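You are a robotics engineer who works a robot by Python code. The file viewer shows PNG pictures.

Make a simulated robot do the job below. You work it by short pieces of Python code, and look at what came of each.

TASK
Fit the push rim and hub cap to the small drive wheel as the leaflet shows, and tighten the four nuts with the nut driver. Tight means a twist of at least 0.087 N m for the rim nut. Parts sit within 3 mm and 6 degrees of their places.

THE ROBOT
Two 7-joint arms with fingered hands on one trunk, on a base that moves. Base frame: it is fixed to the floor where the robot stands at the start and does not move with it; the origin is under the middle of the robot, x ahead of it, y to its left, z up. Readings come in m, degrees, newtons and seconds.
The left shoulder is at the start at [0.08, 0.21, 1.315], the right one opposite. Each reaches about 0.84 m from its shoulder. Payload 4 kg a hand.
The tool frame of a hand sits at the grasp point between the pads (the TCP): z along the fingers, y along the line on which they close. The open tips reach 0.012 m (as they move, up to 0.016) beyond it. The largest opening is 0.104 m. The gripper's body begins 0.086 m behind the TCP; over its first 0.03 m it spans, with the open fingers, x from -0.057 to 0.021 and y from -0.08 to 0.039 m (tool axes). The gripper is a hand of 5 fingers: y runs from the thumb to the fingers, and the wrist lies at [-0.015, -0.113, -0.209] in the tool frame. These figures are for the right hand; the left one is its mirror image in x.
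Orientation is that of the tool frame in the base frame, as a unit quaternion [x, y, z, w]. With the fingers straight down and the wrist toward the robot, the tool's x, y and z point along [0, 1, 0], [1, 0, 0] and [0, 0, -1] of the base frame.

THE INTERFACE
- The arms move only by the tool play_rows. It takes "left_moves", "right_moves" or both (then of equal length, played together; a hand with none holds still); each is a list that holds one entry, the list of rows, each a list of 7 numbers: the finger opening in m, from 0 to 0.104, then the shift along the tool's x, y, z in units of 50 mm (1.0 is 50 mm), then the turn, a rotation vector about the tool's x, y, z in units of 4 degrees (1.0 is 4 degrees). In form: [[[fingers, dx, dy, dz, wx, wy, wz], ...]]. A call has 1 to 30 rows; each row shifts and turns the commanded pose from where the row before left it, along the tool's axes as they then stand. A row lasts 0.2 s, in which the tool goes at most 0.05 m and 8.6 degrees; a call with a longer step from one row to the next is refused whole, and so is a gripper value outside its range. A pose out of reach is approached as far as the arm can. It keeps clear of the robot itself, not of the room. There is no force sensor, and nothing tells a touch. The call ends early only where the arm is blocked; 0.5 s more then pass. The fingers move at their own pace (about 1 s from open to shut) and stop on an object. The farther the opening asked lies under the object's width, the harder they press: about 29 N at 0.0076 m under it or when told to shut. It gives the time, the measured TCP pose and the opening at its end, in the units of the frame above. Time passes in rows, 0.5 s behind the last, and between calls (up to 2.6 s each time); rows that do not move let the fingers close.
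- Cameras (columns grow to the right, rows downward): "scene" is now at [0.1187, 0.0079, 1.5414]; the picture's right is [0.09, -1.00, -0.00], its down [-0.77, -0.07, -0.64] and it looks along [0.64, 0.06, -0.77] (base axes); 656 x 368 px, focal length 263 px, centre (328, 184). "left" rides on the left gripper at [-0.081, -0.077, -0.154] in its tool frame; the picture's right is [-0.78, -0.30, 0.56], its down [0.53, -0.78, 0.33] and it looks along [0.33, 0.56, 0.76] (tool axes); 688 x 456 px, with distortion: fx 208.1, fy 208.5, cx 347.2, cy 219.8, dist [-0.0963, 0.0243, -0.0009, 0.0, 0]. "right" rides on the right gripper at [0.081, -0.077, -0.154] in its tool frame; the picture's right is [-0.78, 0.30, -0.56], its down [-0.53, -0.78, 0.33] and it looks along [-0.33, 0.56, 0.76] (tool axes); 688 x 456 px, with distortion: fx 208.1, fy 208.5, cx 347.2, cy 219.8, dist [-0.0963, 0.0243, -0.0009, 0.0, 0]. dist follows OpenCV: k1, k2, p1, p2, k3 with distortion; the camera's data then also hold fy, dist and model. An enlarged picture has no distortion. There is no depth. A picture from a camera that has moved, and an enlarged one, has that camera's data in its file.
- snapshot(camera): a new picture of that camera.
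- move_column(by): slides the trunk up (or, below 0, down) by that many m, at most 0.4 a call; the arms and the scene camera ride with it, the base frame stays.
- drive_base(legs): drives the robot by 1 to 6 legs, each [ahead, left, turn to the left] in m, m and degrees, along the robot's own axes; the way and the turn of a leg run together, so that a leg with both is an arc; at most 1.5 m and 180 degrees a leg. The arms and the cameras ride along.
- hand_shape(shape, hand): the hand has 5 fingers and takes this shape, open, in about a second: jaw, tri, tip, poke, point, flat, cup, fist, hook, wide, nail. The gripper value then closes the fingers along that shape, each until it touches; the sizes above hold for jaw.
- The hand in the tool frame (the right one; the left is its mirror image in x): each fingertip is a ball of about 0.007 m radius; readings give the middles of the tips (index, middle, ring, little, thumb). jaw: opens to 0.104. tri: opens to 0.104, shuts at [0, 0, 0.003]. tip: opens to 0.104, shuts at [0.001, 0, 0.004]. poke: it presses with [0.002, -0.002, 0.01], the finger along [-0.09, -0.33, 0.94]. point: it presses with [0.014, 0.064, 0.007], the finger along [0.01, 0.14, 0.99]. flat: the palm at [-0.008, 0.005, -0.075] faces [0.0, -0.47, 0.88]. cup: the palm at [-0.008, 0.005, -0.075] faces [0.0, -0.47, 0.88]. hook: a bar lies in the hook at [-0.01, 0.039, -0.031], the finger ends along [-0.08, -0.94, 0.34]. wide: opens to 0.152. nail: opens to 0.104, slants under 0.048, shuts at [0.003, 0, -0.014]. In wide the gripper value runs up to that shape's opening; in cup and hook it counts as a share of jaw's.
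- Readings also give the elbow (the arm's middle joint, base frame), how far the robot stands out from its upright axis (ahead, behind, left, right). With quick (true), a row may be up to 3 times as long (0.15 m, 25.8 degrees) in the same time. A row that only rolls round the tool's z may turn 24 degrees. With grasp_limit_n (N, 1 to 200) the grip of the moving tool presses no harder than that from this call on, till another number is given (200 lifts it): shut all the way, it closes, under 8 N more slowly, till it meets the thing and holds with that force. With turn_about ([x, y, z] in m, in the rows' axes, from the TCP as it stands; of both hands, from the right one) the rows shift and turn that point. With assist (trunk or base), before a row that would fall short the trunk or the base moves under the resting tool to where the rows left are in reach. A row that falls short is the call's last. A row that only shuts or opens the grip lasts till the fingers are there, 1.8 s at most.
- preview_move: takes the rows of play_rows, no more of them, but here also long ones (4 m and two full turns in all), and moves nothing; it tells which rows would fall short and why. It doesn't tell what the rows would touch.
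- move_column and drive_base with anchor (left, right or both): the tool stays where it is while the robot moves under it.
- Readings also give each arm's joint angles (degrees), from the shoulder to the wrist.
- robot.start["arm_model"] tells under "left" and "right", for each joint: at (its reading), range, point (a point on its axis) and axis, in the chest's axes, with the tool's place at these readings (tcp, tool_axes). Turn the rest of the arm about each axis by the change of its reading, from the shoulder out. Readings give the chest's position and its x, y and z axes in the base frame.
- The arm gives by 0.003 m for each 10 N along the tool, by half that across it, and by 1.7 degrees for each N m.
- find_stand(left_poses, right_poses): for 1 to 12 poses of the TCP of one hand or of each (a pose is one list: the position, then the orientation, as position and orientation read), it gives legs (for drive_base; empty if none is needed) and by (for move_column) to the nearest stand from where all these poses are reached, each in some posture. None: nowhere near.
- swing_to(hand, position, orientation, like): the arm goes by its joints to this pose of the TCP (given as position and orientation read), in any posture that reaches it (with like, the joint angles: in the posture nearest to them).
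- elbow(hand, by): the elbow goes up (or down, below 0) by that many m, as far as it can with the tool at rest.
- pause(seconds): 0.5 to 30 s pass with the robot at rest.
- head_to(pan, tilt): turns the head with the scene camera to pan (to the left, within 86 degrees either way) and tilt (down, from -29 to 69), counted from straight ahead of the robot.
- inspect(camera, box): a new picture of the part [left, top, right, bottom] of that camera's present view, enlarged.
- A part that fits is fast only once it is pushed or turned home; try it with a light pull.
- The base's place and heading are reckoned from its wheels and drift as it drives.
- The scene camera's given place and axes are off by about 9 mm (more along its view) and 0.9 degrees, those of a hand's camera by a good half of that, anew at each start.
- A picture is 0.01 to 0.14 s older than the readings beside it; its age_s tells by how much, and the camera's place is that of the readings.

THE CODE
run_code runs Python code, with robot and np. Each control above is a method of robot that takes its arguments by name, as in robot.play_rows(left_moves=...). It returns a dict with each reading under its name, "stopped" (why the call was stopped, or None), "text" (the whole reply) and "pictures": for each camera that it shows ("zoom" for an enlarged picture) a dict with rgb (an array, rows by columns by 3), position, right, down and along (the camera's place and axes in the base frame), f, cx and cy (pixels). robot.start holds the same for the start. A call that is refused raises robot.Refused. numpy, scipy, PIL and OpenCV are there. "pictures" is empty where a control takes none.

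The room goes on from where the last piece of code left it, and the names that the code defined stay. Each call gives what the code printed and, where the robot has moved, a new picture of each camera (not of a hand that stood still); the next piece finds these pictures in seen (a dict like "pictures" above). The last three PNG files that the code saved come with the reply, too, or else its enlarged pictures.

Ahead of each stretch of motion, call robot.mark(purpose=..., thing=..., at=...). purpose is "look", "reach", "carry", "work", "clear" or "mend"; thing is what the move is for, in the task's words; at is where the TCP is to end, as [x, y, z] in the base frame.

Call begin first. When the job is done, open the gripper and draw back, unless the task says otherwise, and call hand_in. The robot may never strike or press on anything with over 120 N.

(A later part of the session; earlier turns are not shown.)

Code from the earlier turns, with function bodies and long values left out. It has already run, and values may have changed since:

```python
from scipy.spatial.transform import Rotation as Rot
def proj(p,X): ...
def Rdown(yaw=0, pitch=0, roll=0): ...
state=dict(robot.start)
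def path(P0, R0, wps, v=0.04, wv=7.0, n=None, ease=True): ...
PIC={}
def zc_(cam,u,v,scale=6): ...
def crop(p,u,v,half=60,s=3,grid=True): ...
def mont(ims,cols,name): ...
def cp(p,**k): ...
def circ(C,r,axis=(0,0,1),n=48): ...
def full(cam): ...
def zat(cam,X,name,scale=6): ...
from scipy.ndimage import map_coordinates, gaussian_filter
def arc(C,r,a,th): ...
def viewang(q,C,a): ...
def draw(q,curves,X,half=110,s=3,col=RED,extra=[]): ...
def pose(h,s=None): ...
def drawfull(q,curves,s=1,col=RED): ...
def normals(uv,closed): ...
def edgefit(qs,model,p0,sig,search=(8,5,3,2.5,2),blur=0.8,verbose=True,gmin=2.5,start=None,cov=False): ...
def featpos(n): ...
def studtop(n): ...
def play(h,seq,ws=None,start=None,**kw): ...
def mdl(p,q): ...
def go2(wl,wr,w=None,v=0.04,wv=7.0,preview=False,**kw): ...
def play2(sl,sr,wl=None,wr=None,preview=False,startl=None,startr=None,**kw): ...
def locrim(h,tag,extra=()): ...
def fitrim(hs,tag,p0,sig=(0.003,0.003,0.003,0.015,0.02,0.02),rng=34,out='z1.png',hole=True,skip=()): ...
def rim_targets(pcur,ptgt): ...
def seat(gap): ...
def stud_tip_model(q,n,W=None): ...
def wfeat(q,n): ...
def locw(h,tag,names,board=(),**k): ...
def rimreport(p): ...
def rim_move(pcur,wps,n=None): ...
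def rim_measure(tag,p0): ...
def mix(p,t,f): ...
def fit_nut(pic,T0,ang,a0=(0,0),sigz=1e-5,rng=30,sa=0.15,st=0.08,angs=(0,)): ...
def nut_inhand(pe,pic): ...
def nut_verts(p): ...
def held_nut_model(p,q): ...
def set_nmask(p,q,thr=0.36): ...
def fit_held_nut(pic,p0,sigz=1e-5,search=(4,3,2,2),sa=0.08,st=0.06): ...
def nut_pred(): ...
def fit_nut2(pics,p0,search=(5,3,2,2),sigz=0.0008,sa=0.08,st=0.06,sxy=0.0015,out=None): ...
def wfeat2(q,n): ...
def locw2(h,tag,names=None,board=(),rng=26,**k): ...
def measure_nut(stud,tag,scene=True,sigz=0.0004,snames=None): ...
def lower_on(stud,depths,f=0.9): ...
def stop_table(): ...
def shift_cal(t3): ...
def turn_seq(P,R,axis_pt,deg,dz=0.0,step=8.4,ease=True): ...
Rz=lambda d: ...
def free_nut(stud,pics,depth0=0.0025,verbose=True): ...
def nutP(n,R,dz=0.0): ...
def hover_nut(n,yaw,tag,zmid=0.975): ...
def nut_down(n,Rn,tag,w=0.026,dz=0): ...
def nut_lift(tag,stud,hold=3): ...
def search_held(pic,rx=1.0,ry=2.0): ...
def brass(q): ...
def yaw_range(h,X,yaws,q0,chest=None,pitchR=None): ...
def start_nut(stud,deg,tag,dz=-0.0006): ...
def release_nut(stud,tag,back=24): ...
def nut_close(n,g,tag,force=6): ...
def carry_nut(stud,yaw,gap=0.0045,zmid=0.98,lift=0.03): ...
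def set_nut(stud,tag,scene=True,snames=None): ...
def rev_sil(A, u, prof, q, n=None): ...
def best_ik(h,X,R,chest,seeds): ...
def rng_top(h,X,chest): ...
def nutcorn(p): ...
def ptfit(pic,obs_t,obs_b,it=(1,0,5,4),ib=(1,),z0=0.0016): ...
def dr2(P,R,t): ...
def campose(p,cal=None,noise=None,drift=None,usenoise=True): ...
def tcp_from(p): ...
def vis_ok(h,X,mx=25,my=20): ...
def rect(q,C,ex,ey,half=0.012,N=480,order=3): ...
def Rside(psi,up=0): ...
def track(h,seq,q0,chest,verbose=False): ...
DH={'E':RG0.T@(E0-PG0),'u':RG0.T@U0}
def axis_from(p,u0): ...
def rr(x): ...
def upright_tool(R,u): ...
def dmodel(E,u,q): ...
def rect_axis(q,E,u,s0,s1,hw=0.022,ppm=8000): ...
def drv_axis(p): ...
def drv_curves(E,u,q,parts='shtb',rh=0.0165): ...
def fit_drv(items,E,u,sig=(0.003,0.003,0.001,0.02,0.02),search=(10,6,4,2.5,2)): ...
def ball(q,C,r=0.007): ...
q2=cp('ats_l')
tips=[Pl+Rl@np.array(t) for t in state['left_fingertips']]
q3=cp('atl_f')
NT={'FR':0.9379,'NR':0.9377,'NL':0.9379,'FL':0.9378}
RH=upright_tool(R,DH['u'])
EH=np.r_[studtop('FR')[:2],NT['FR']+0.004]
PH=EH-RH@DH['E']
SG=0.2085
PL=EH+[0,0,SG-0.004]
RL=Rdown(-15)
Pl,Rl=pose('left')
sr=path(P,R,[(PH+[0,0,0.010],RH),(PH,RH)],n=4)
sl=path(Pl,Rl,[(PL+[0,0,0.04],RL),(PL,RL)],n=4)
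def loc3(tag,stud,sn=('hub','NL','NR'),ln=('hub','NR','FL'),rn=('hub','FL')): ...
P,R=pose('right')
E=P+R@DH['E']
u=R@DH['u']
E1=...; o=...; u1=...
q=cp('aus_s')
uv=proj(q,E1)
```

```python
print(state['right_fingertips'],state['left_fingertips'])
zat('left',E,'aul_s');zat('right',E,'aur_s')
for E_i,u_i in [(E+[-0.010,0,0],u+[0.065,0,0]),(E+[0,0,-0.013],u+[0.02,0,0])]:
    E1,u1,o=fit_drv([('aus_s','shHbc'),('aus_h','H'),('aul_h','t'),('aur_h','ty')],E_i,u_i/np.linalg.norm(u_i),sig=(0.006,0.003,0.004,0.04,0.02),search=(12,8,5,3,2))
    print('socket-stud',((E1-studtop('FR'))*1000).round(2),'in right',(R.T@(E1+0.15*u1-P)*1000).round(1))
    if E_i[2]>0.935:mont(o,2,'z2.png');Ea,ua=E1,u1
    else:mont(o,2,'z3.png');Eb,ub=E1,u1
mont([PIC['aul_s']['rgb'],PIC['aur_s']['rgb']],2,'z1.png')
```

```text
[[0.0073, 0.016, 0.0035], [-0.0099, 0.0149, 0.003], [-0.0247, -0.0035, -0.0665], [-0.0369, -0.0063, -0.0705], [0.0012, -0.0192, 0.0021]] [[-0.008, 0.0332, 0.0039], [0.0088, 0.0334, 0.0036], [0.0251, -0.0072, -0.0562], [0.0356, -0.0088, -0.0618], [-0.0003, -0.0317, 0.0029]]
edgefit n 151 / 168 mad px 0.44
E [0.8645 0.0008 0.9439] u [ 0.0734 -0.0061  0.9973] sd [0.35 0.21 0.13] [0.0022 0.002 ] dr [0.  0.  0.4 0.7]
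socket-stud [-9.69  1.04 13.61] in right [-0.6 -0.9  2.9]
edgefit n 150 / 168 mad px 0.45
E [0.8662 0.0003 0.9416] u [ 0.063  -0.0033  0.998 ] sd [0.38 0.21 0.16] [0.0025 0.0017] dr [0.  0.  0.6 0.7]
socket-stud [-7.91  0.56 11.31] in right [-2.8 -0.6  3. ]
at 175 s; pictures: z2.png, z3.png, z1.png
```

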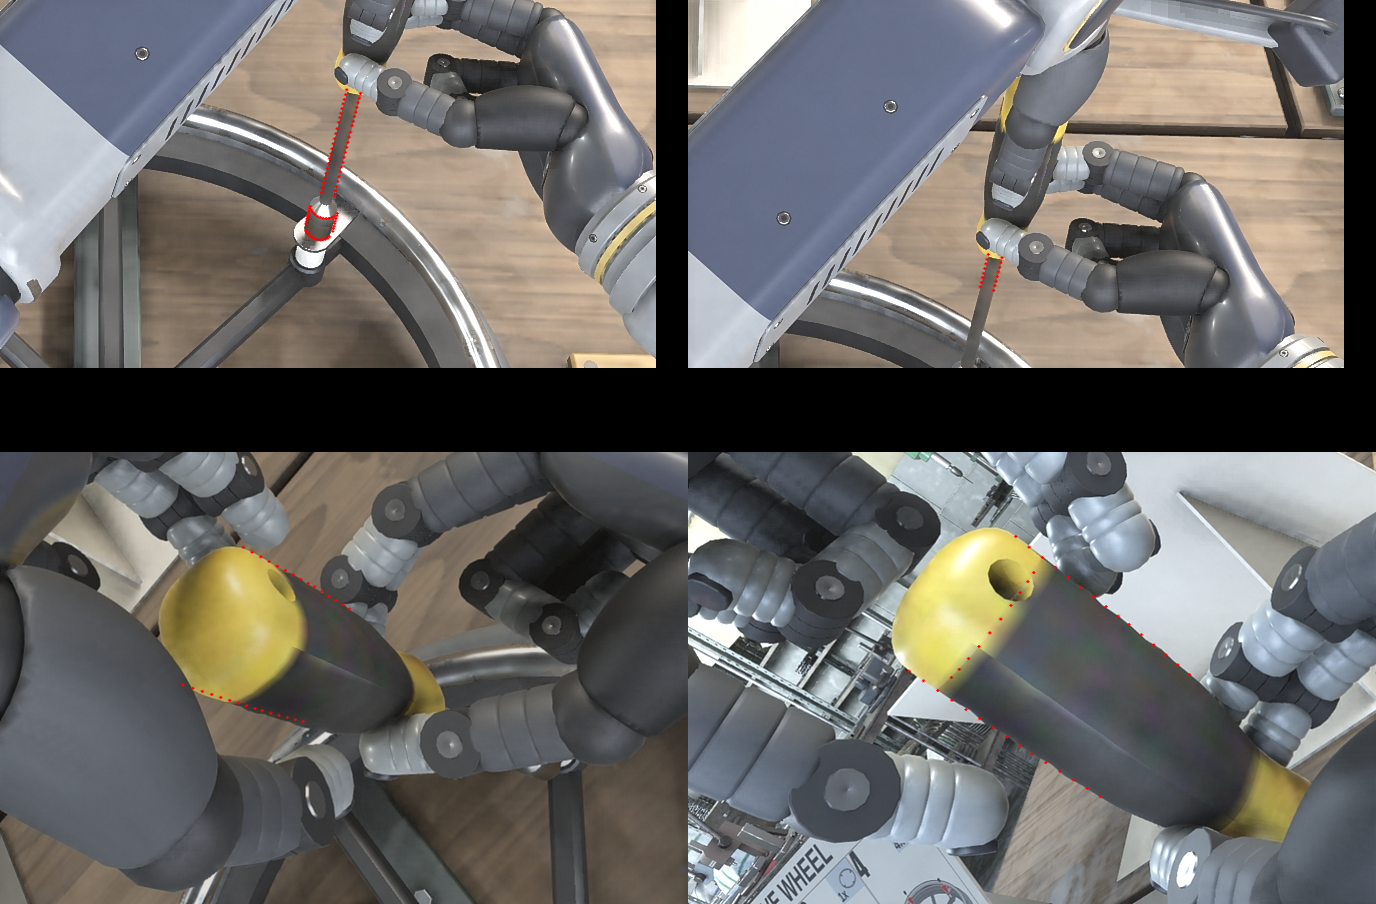

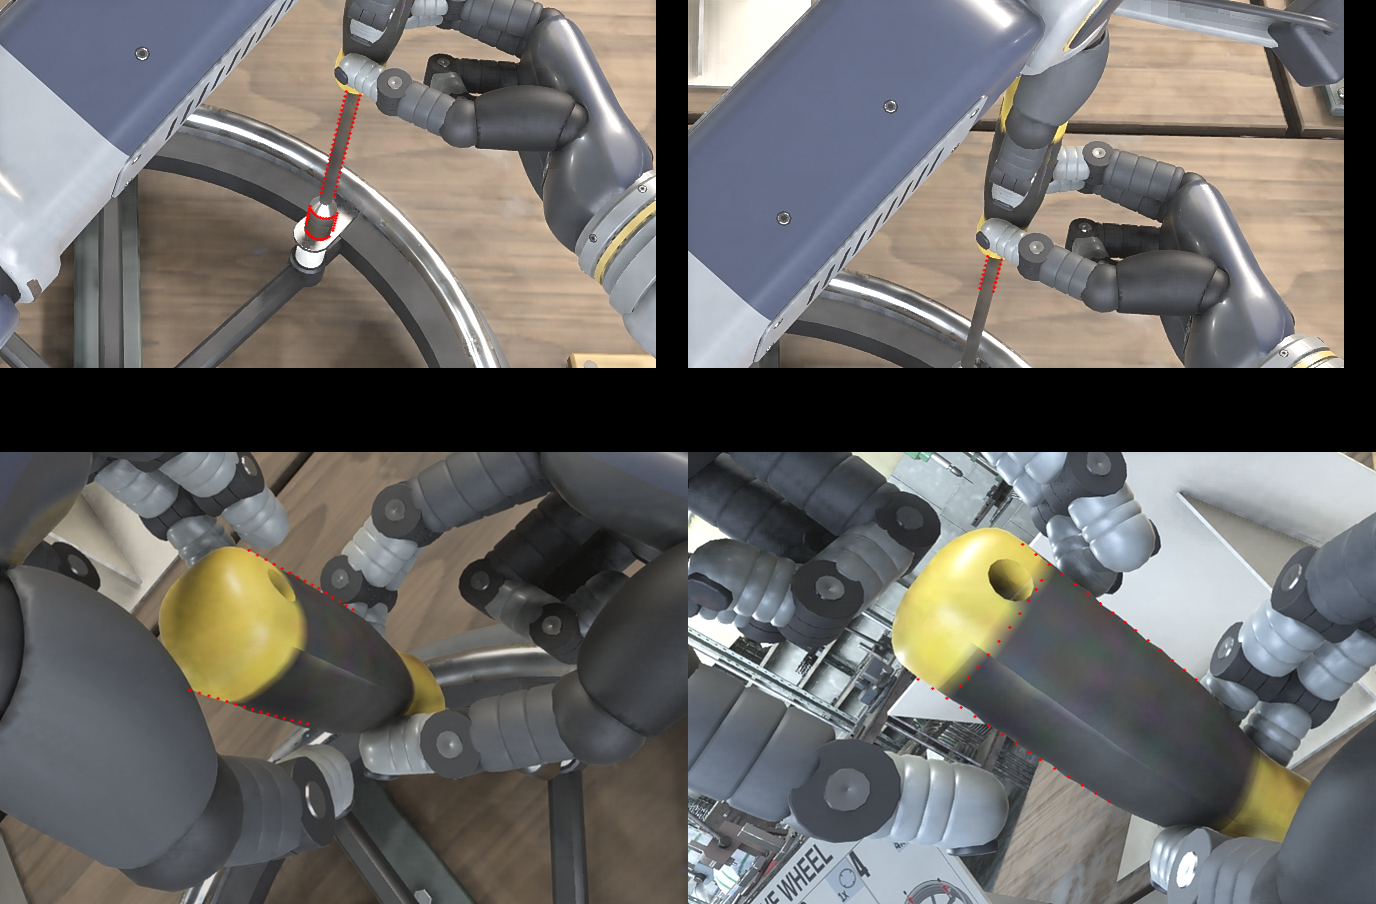

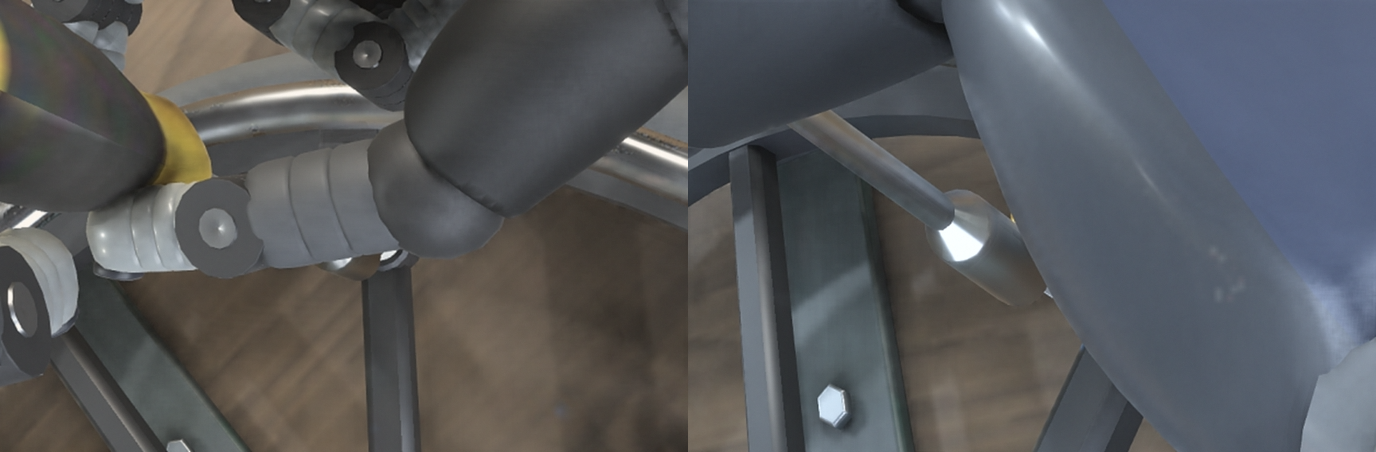

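```python
E1,u1,o=fit_drv([('aus_s','shHbc'),('aus_h','H'),('aul_h','t'),('aur_h','t'),('aur_s','hc')],(Ea+Eb)/2,(ua+ub)/2,sig=(0.003,0.003,0.002,0.02,0.02),search=(8,5,3,2))
print('socket-stud',((E1-studtop('FR'))*1000).round(2))
P,R=pose('right');DH['E']=R.T@(E1-P);DH['u']=R.T@u1;print(DH)
RH=upright_tool(R,DH['u']);EH=np.r_[studtop('FR')[:2],NT['FR']+0.003];PH=EH-RH@DH['E']
Pl,Rl=pose('left');PL=EH+[0,0,SG-0.003];print((PL-Pl)*1000,(PH-P)*1000)
sr=path(P,R,[(PH,RH)],n=3);sl=path(Pl,Rl,[(PL,RL)],n=3)
r=play2(sl,sr,[0.052]*3,[0.0]*3)
def look_drv(tag,E,u,items=(('scene',0.03,6,'shHbc'),('left',0.17,4,'t'),('right',0.2,4,'t'),('right',0.0,6,'hc')),sig=(0.003,0.003,0.001,0.02,0.02),search=(10,6,4,2.5,2)):
    its=[]
    for i,(c,s,z,pa) in enumerate(items):zat(c,E+s*u,f'{tag}_d{i}',z);its.append((f'{tag}_d{i}',pa))
    E1,u1,o=fit_drv(its,E,u,sig=sig,search=search);mont(o,2,'z2.png');return E1,u1
loc3('av','FR',sn=('hub','NL','NR','FR'))
P,R=pose('right');E1,u1=look_drv('av',P+R@DH['E'],R@DH['u'])
q=cp('av_d0');uv=proj(q,E1);mont([crop(q,uv[0],uv[1],45,8,False),draw(q,drv_curves(E1,u1,q,'sbc'),E1,45,8)],2,'z3.png')
print('socket-stud',((E1-studtop('FR'))*1000).round(2),'left',((pose('left')[0]-E1-u1*SG)*1000).round(1),state['right_fingertips'])
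```

```text
edgefit n 162 / 196 mad px 0.45
E [0.8642 0.0011 0.9453] u [ 0.0737 -0.0086  0.9972] sd [0.19 0.16 0.31] [0.002  0.0018] dr [0.  0.  0.3 0.7 0. ]
socket-stud [-9.89  1.35 15.07]
{'E': array([-0.1487, -0.0105,  0.0085]), 'u': array([ 0.9972,  0.0632, -0.039 ])}
[-0.0962  1.7158  0.6635] [-1.1104 -0.0605 -3.9741]
left [ 0.8756 -0.0012  1.1488] err [ 1.4 -0.9  2.4] [ 0.24 -0.27  0.17] w 0.0506
right [ 0.8737 -0.0023  1.0881] err [-0.8  0.9 -2.1] [-0.29  0.    0.07] w 0.017
t 177.1 rows 3
edgefit n 340 / 536 mad px 0.26
stop ('scene', 177.1) corr mm [-0.52 -0.15  0.42] deg [ 0.004  0.02  -0.042] sd [0.5  0.56 0.53] [('avs_hub', [-1.0, 0.0], 13.8), ('avs_NL', [-2.0, -1.0], 7.1), ('avs_NR', [-1.0, -1.0], 9.7), ('avs_FR', [-1.0, -1.0], 11.1)]
edgefit n 272 / 386 mad px 0.28
stop ('left', 177.1) corr mm [-3.05  1.41 -1.3 ] deg [-0.097  0.074 -0.106] sd [0.8  0.74 0.43] [('avl_hub', [-8.0, -11.0], 13.2), ('avl_NR', [-14.0, -22.0], 7.1), ('avl_FL', [-6.0, -9.0], 11.7)]
edgefit n 111 / 150 mad px 0.25
stop ('right', 177.1) corr mm [0.21 0.2  0.52] deg [ 0.024 -0.    -0.013] sd [0.68 0.94 0.81] [('avr_FL', [2.0, 1.0], 11.6)]
edgefit n 101 / 180 mad px 0.49
E [0.8737 0.0008 0.9398] u [-0.0235 -0.0063  0.9997] sd [0.38 0.22 0.7 ] [0.003  0.0024] dr [ 0.  -0.2  0.1  0. ]
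socket-stud [-0.44  1.05  9.53] left [ 3.6  0.3 -1. ] [[0.0095, 0.016, 0.0038], [-0.0083, 0.0143, 0.0041], [-0.0247, -0.0035, -0.0665], [-0.0369, -0.0063, -0.0705], [0.0008, -0.0181, 0.0027]]
at 177 s; pictures: scene, right, z1.png, z2.png, z3.png
```

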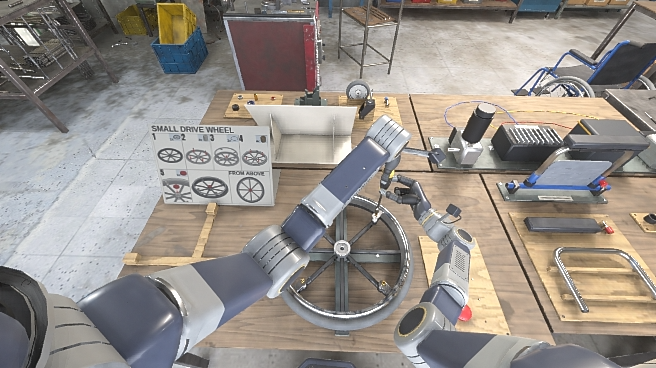

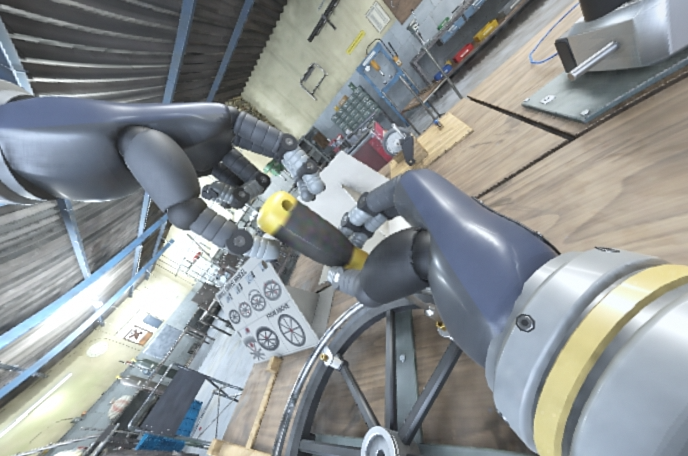

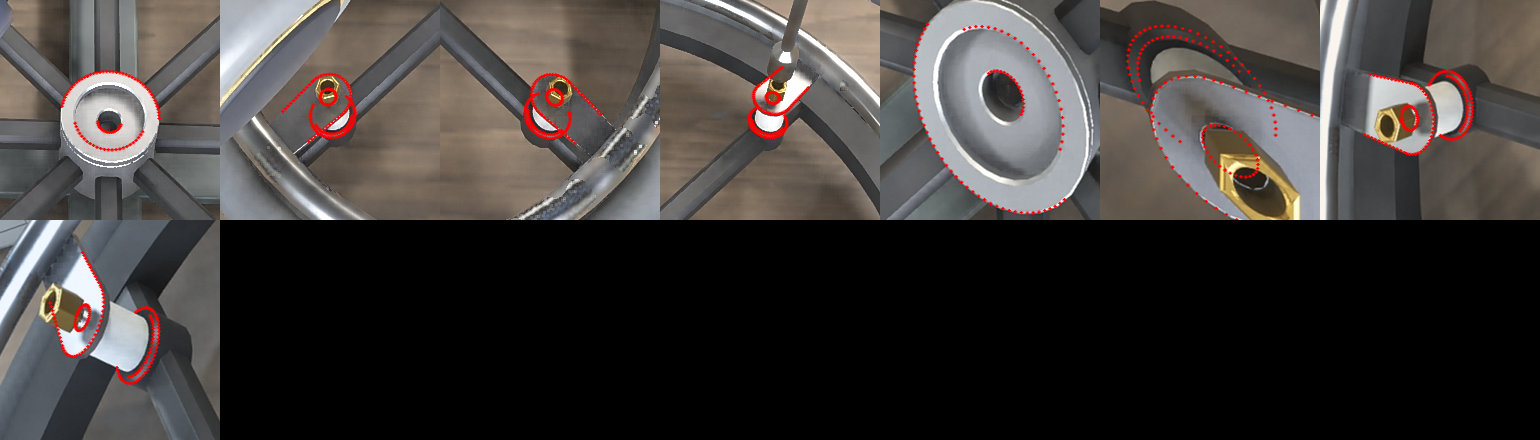

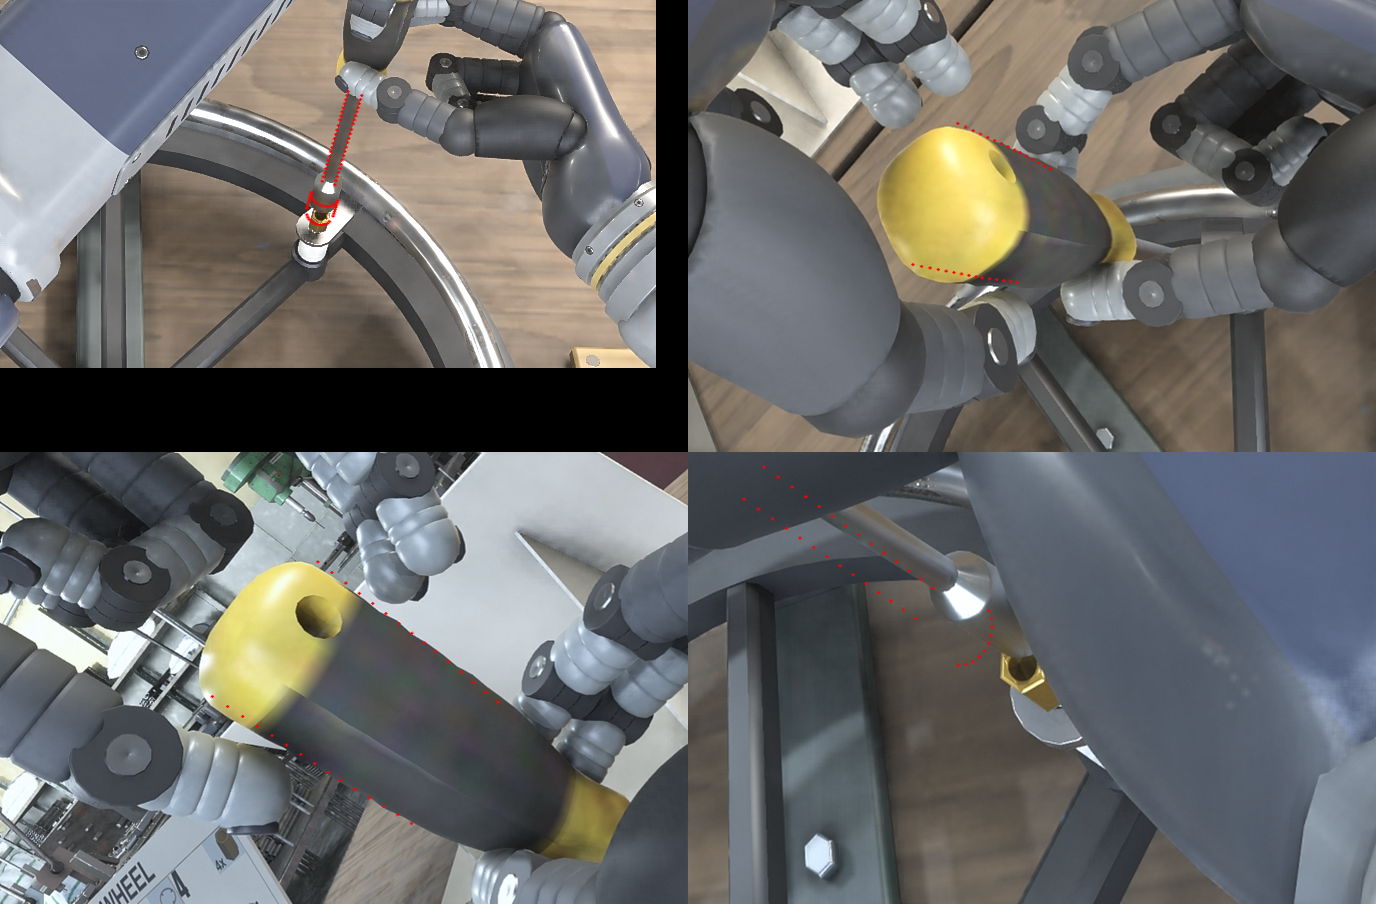

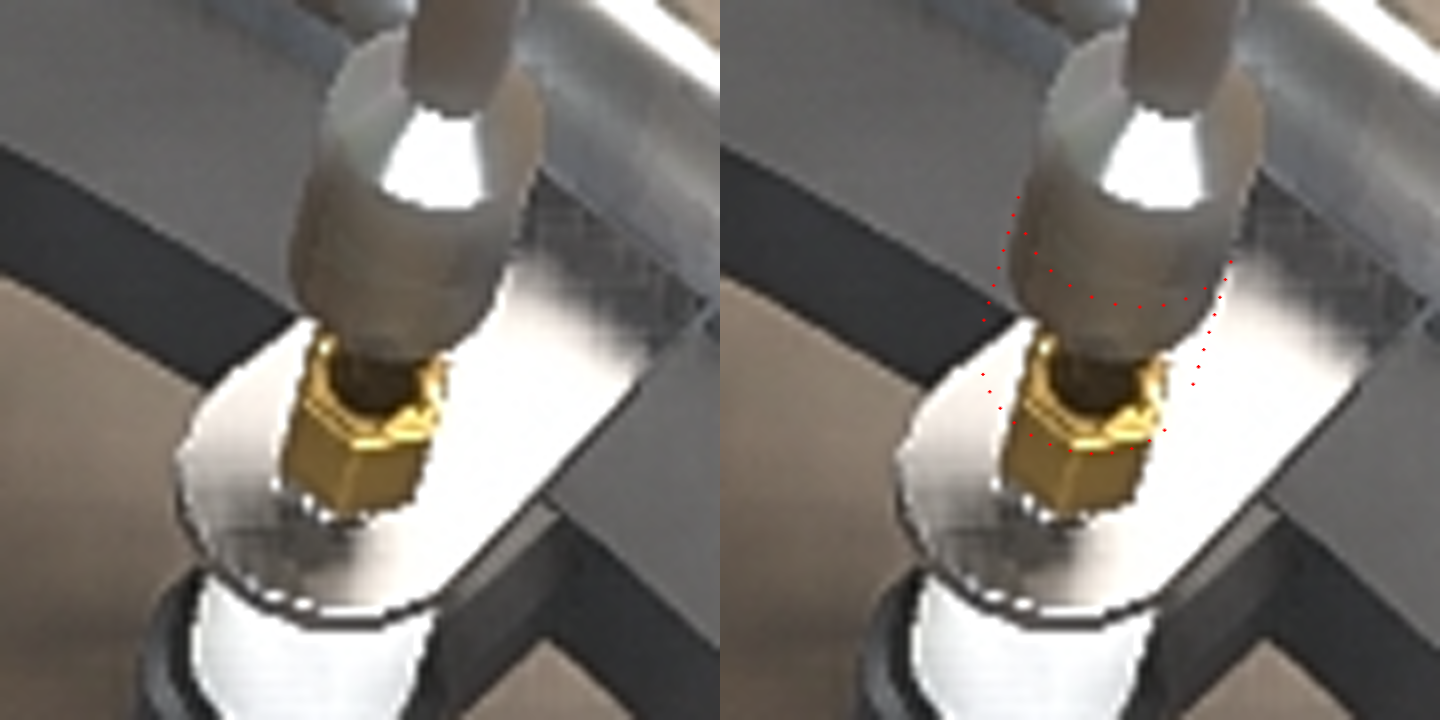

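```python
ui=u1+[-0.045,0,0];ui/=np.linalg.norm(ui)
E1,u1,o=fit_drv([('av_d0','shHbc'),('av_d1','t'),('av_d2','t'),('av_d3','hc')],E1+[0.007,0,0],ui,sig=(0.003,0.003,0.002,0.02,0.02),search=(10,6,4,2.5,2))
mont(o,2,'z2.png');Pl,Rl=pose('left')
print('socket-stud',((E1-studtop('FR'))*1000).round(2),'left',((Pl-E1-u1*SG)*1000).round(1))
```

```text
edgefit n 132 / 180 mad px 0.36
E [ 0.879  -0.0007  0.9437] u [-0.053   0.004   0.9986] sd [0.36 0.17 0.47] [0.0025 0.002 ] dr [0.  0.8 0.5 0. ]
socket-stud [ 4.82 -0.48 13.43] left [ 4.5 -0.3 -4.6]
at 177 s; pictures: z2.png
```

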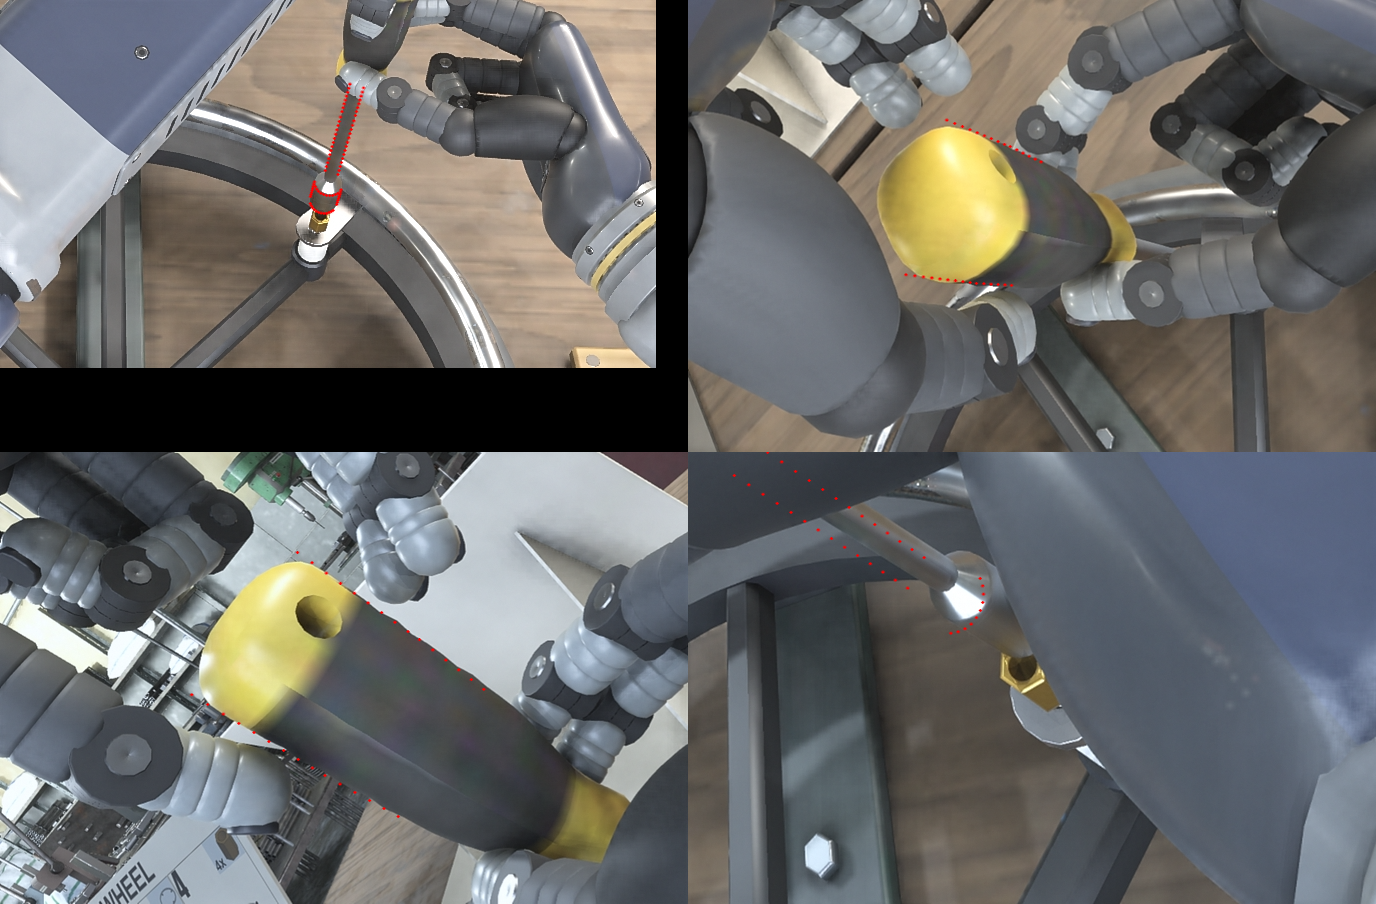

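```python
def edge_score(q,cs):
    if 'gx' not in q:
        im=gaussian_filter(q['rgb'].astype(np.float32),(1.2,1.2,0));q['gy'],q['gx']=np.gradient(im,axis=(0,1))
    uvs=[proj(q,c[0]) for c in cs];nr=np.concatenate([normals(a,c[1]) for a,c in zip(uvs,cs)]);uv=np.concatenate(uvs);H,W=q['rgb'].shape[:2]
    U=np.clip(np.round(uv[:,0]),0,W-1).astype(int);V=np.clip(np.round(uv[:,1]),0,H-1).astype(int)
    a=np.linalg.norm(q['gx'][V,U]*nr[:,:1]+q['gy'][V,U]*nr[:,1:],axis=1);b=np.linalg.norm(q['gx'][V,U]*nr[:,1:]-q['gy'][V,U]*nr[:,:1],axis=1)
    return np.clip(a-0.7*b,0,8).mean()
def search_drv(items,E,u,rng=0.012,step=0.001,dzs=(0,),s0=0.2):
    qs=[(cp(k),pa) for k,pa in items];T=E+s0*u;best=[]
    for dz in dzs:
      for dx in np.arange(-rng,rng+1e-6,step):
        for dy in np.arange(-rng,rng+1e-6,step):
            v=T-(E+[dx,dy,0]);v/=np.linalg.norm(v);e=T+[0,0,dz]-s0*v
            best.append((sum(edge_score(q,drv_curves(e,v,q,pa)) for q,pa in qs),tuple(e),tuple(v)))
    best.sort(reverse=True);print('search',[(round(float(b[0]),1),np.round(b[1],4).tolist()) for b in best[:3]]);return np.array(best[0][1]),np.array(best[0][2])
Es,us=search_drv([('av_d0','shbc'),('av_d3','hc')],E1,u1,0.006,dzs=(0,-0.002,-0.004))
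E1,u1,o=fit_drv([('av_d0','shHbc'),('av_d1','t'),('av_d2','t'),('av_d3','hc')],Es,us,sig=(0.002,0.002,0.002,0.01,0.01),search=(4,3,2.5,2))
mont(o,2,'z2.png');Pl,Rl=pose('left')
print('socket-stud',((E1-studtop('FR'))*1000).round(2),'left',((Pl-E1-u1*SG)*1000).round(1))
```

```text
search [(10.5, [0.8829, -0.0017, 0.9399]), (9.8, [0.8819, -0.0017, 0.9419]), (9.6, [0.8829, -0.0017, 0.9419])]
edgefit n 142 / 180 mad px 0.28
E [ 0.8826 -0.0017  0.9395] u [-0.0697  0.008   0.9975] sd [0.22 0.16 0.61] [0.0021 0.0019] dr [0.  0.4 0.4 0. ]
socket-stud [ 8.47 -1.48  9.23] left [ 4.3 -0.2 -0.2]
at 177 s; pictures: z2.png
```

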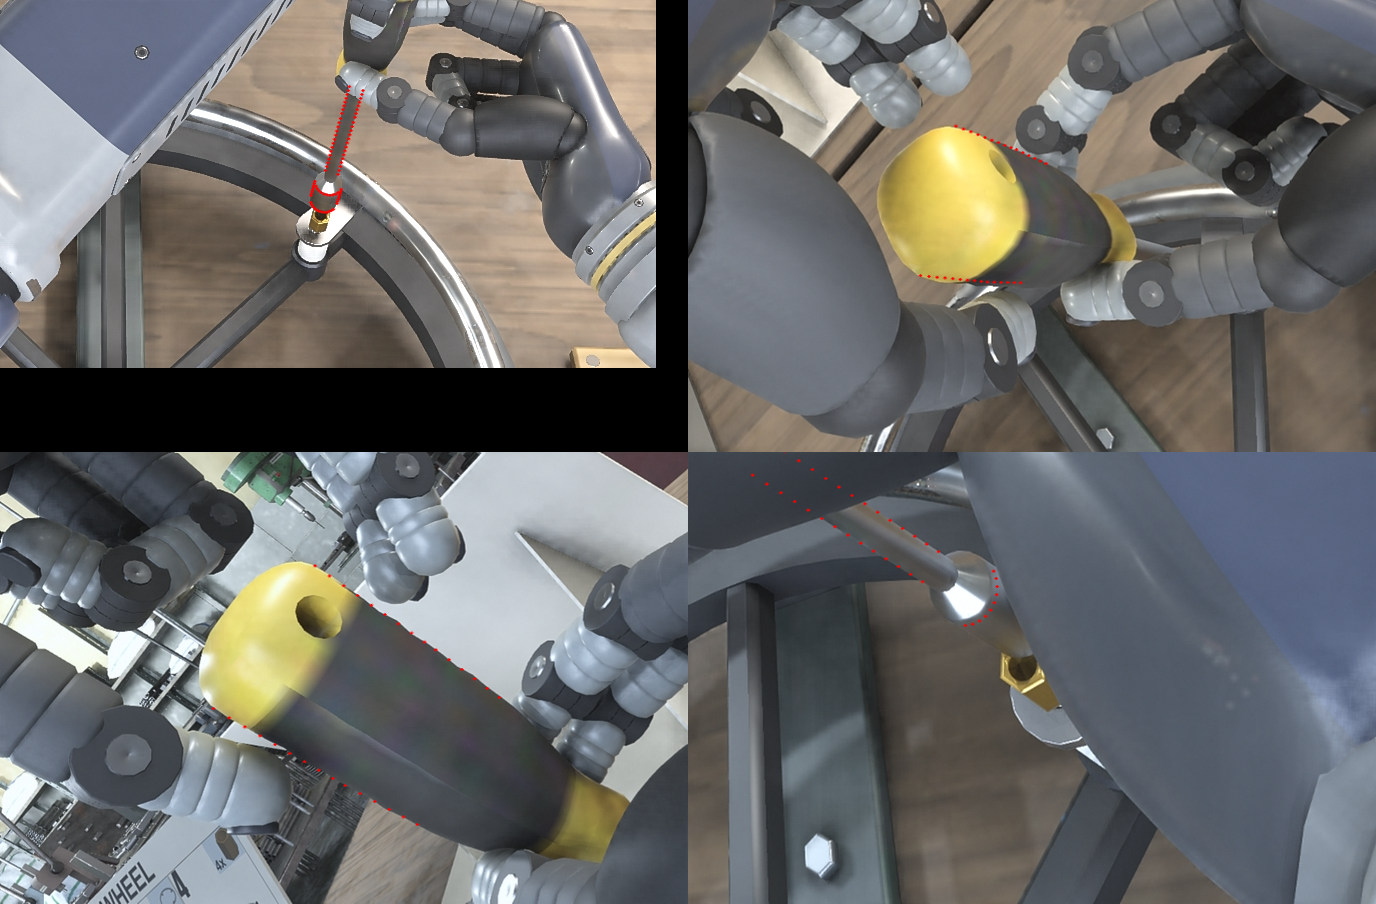

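```python
def along_axis(yaw,u):
    c=np.cross([0,0,1.],u);n=np.linalg.norm(c);return (Rot.from_rotvec(c/n*np.arcsin(n)).as_matrix() if n>1e-9 else np.eye(3))@Rdown(yaw)
Pl,Rl=pose('left');PL=E1+SG*u1;RLt=along_axis(-15,u1)
robot.mark(purpose='reach',thing='nut driver',at=PL.tolist())
seq=path(Pl,Rl,[(PL,RLt)],n=2)
play('left',seq+[seq[-1]]*3,ws=[0.05,0.046,0.042,0.0,0.0],grasp_limit_n=10)
print(state['left_width'],state['left_fingertips'],state['right_fingertips'],state['t'])
loc3('aw','FR',sn=('hub','NL','NR','FR'))
E2,u2=look_drv('aw',E1,u1,sig=(0.002,0.002,0.001,0.01,0.01),search=(8,5,3,2))
Pl,Rl=pose('left');print('socket-stud',((E2-studtop('FR'))*1000).round(2),'in left',(Rl.T@(E2+SG*u2-Pl)*1000).round(1),(Rl.T@u2).round(3))
```

```text
0.0246 [[-0.0081, 0.0167, 0.0039], [0.0096, 0.0151, 0.0038], [0.0247, -0.0063, -0.063], [0.0361, -0.007, -0.0665], [-0.0001, -0.0266, 0.0034]] [[0.0095, 0.016, 0.0038], [-0.0078, 0.016, 0.0042], [-0.0247, -0.0035, -0.0665], [-0.0369, -0.0063, -0.0705], [0.0008, -0.0181, 0.0027]] 180.4
edgefit n 342 / 536 mad px 0.25
stop ('scene', 180.4) corr mm [-0.54 -0.25  0.47] deg [-0.001  0.022 -0.03 ] sd [0.5  0.56 0.53] [('aws_hub', [-1.0, 0.0], 13.9), ('aws_NL', [-2.0, -1.0], 7.7), ('aws_NR', [-1.0, -1.0], 9.5), ('aws_FR', [-1.0, -1.0], 11.1)]
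edgefit n 201 / 236 mad px 0.23
stop ('left', 180.4) corr mm [-1.3   0.38 -1.28] deg [-0.066  0.239  0.069] sd [0.97 0.8  0.88] [('awl_hub', [-9.0, -10.0], 13.5), ('awl_FL', [-7.0, -9.0], 12.1)]
edgefit n 112 / 150 mad px 0.25
stop ('right', 180.4) corr mm [0.23 0.2  0.6 ] deg [ 0.029  0.    -0.014] sd [0.68 0.94 0.81] [('awr_FL', [2.0, 2.0], 11.5)]
edgefit n 130 / 180 mad px 0.34
E [ 0.8854 -0.002   0.9414] u [-0.0876  0.0104  0.9961] sd [0.52 0.2  0.66] [0.0029 0.0019] dr [ 0.   0.3 -0.1  0. ]
socket-stud [11.26 -1.75 11.18] in left [-0.5 -3.1 -0.7] [-0.012 -0.025 -1.   ]
at 180 s; pictures: scene, left, z1.png, z2.png
```

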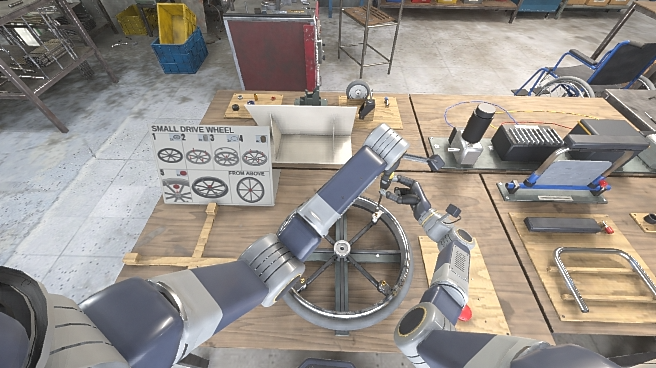

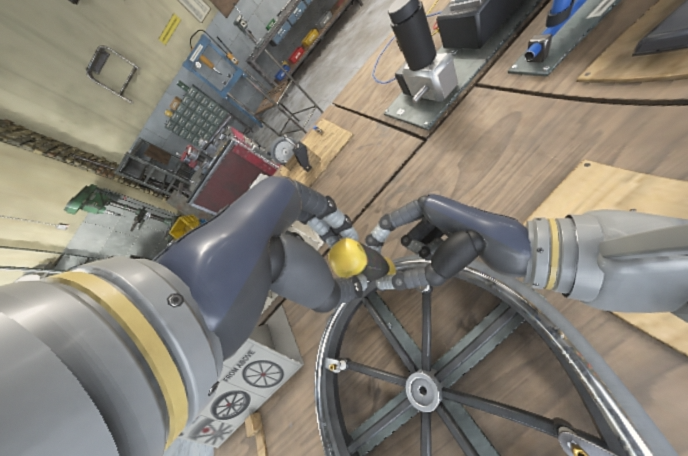

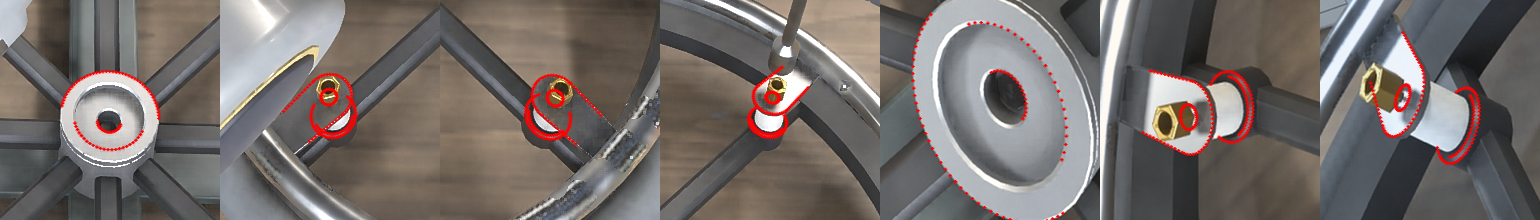

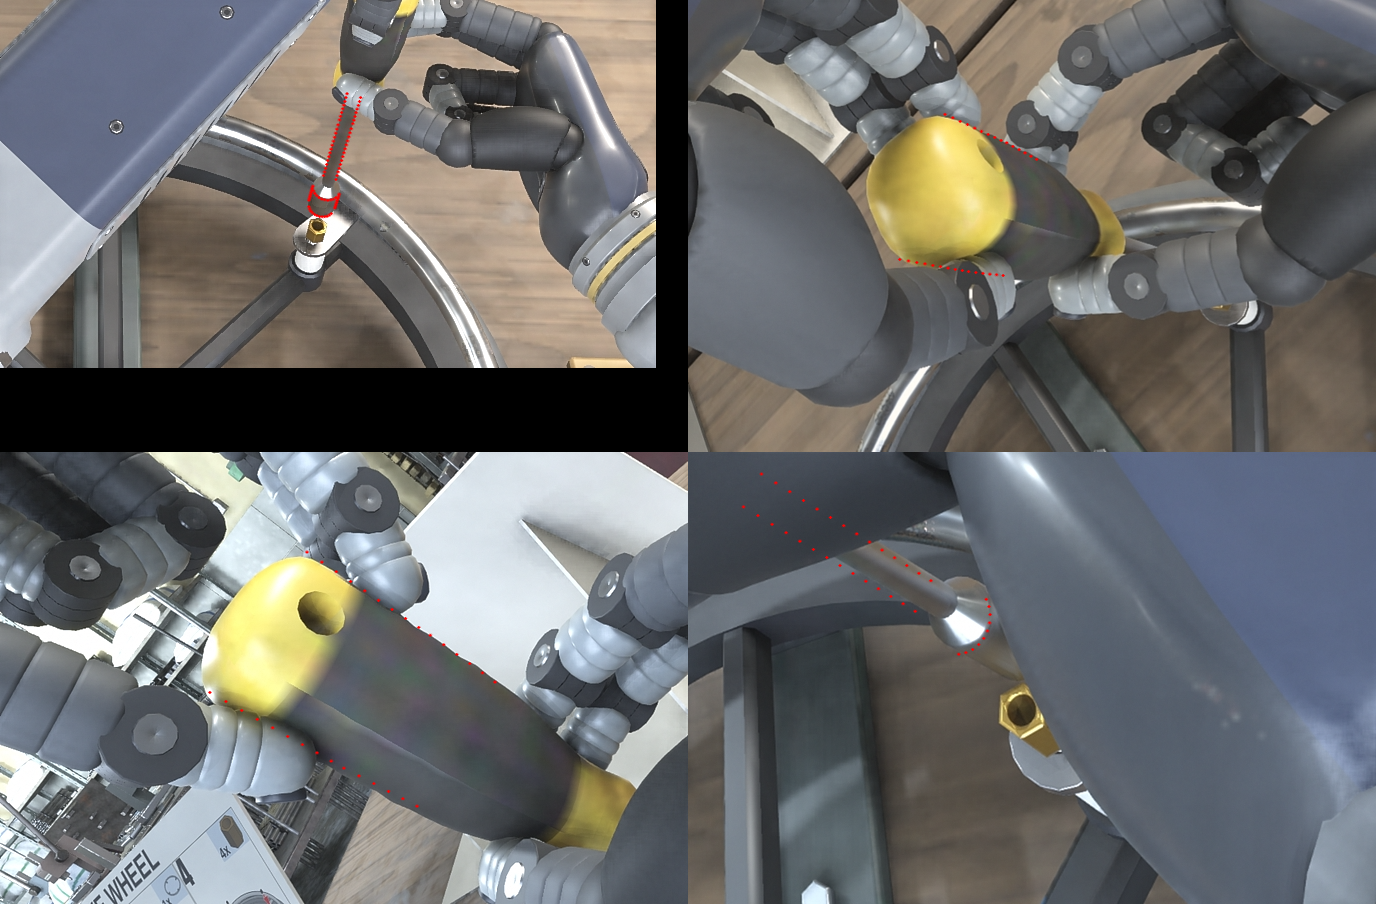

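```python
DL={'E':Rl.T@(E2-Pl),'u':Rl.T@u2}
P,R=pose('right');dR=R[:,2]*[1,1,0];dR/=np.linalg.norm(dR)
RW=Rside(75);PW=P-0.075*dR+[0,0,-0.004]
RL=upright_tool(Rl,DL['u']);EH=np.r_[studtop('FR')[:2],NT['FR']+0.0055];PL=EH-RL@DL['E']
sr=[(P-0.0005*dR,R),(P-0.002*dR,R)]+path(P-0.002*dR,R,[(PW,RW)],n=4)
sl=[(Pl,Rl),(Pl,Rl)]+path(Pl,Rl,[(PL,RL)],n=4)
robot.mark(purpose='carry',thing='nut driver',at=PL.tolist())
r=play2(sl,sr,[0.0]*6,[0.046]*6)
print(state['left_fingertips'])
loc3('ax','FR',sn=('hub','NL','NR','FR'),rn=('hub','FL','FR'))
Pl,Rl=pose('left');IT=(('scene',0.03,6,'shHbc'),('left',0.17,4,'t'),('right',0.2,5,'t'),('right',0.025,6,'shbc'),('left',0.02,6,'shbc'))
E3,u3=look_drv('ax',Pl+Rl@DL['E'],Rl@DL['u'],items=IT,sig=(0.003,0.003,0.001,0.015,0.015),search=(10,6,4,2.5,2))
print('socket-stud',((E3-studtop('FR'))*1000).round(2),'in left',(Rl.T@(E3+SG*u3-Pl)*1000).round(1),(Rl.T@u3).round(3))
```

```text
left [0.8792 0.0004 1.1513] err [2.  1.  0.2] [ 0.03 -0.57 -0.  ] w 0.0174
right [ 0.8525 -0.0748  1.0854] err [-1.6 -0.4  1. ] [ 0.14 -0.15  0.32] w 0.0442
t 183.2 rows 6
[[-0.0102, 0.0115, 0.0036], [0.0085, 0.013, 0.0037], [0.0253, -0.0047, -0.0649], [0.0376, -0.0057, -0.0712], [0.0002, -0.0242, 0.0027]]
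edgefit n 352 / 536 mad px 0.26
stop ('scene', 183.2) corr mm [-0.62 -0.11  0.46] deg [ 0.004  0.013 -0.05 ] sd [0.49 0.56 0.53] [('axs_hub', [-1.0, 0.0], 14.0), ('axs_NL', [-2.0, -2.0], 7.7), ('axs_NR', [-1.0, -2.0], 10.9), ('axs_FR', [-1.0, -1.0], 10.1)]
edgefit n 278 / 386 mad px 0.27
stop ('left', 183.2) corr mm [-3.07  0.07 -1.2 ] deg [-0.129  0.009 -0.166] sd [0.82 0.74 0.42] [('axl_hub', [-10.0, -6.0], 13.5), ('axl_NR', [-15.0, -14.0], 7.1), ('axl_FL', [-7.0, -4.0], 11.7)]
edgefit n 304 / 386 mad px 0.25
stop ('right', 183.2) corr mm [-0.22  0.03 -0.47] deg [-0.034  0.032 -0.186] sd [0.38 0.18 0.29] [('axr_hub', [-2.0, 2.0], 12.9), ('axr_FL', [-3.0, 3.0], 11.7), ('axr_FR', [-4.0, 0.0], 11.4)]
edgefit n 128 / 274 mad px 0.52
E [0.8764 0.0022 0.94  ] u [-0.0128 -0.0086  0.9999] sd [0.25 0.17 0.37] [0.0018 0.0017] dr [ 0.  -0.1 -0.   0.   0. ]
socket-stud [2.23 2.44 9.76] in left [-0.1 -2.6  1.5] [-0.023 -0.025 -0.999]
at 183 s; pictures: scene, right, left, z1.png, z2.png
```

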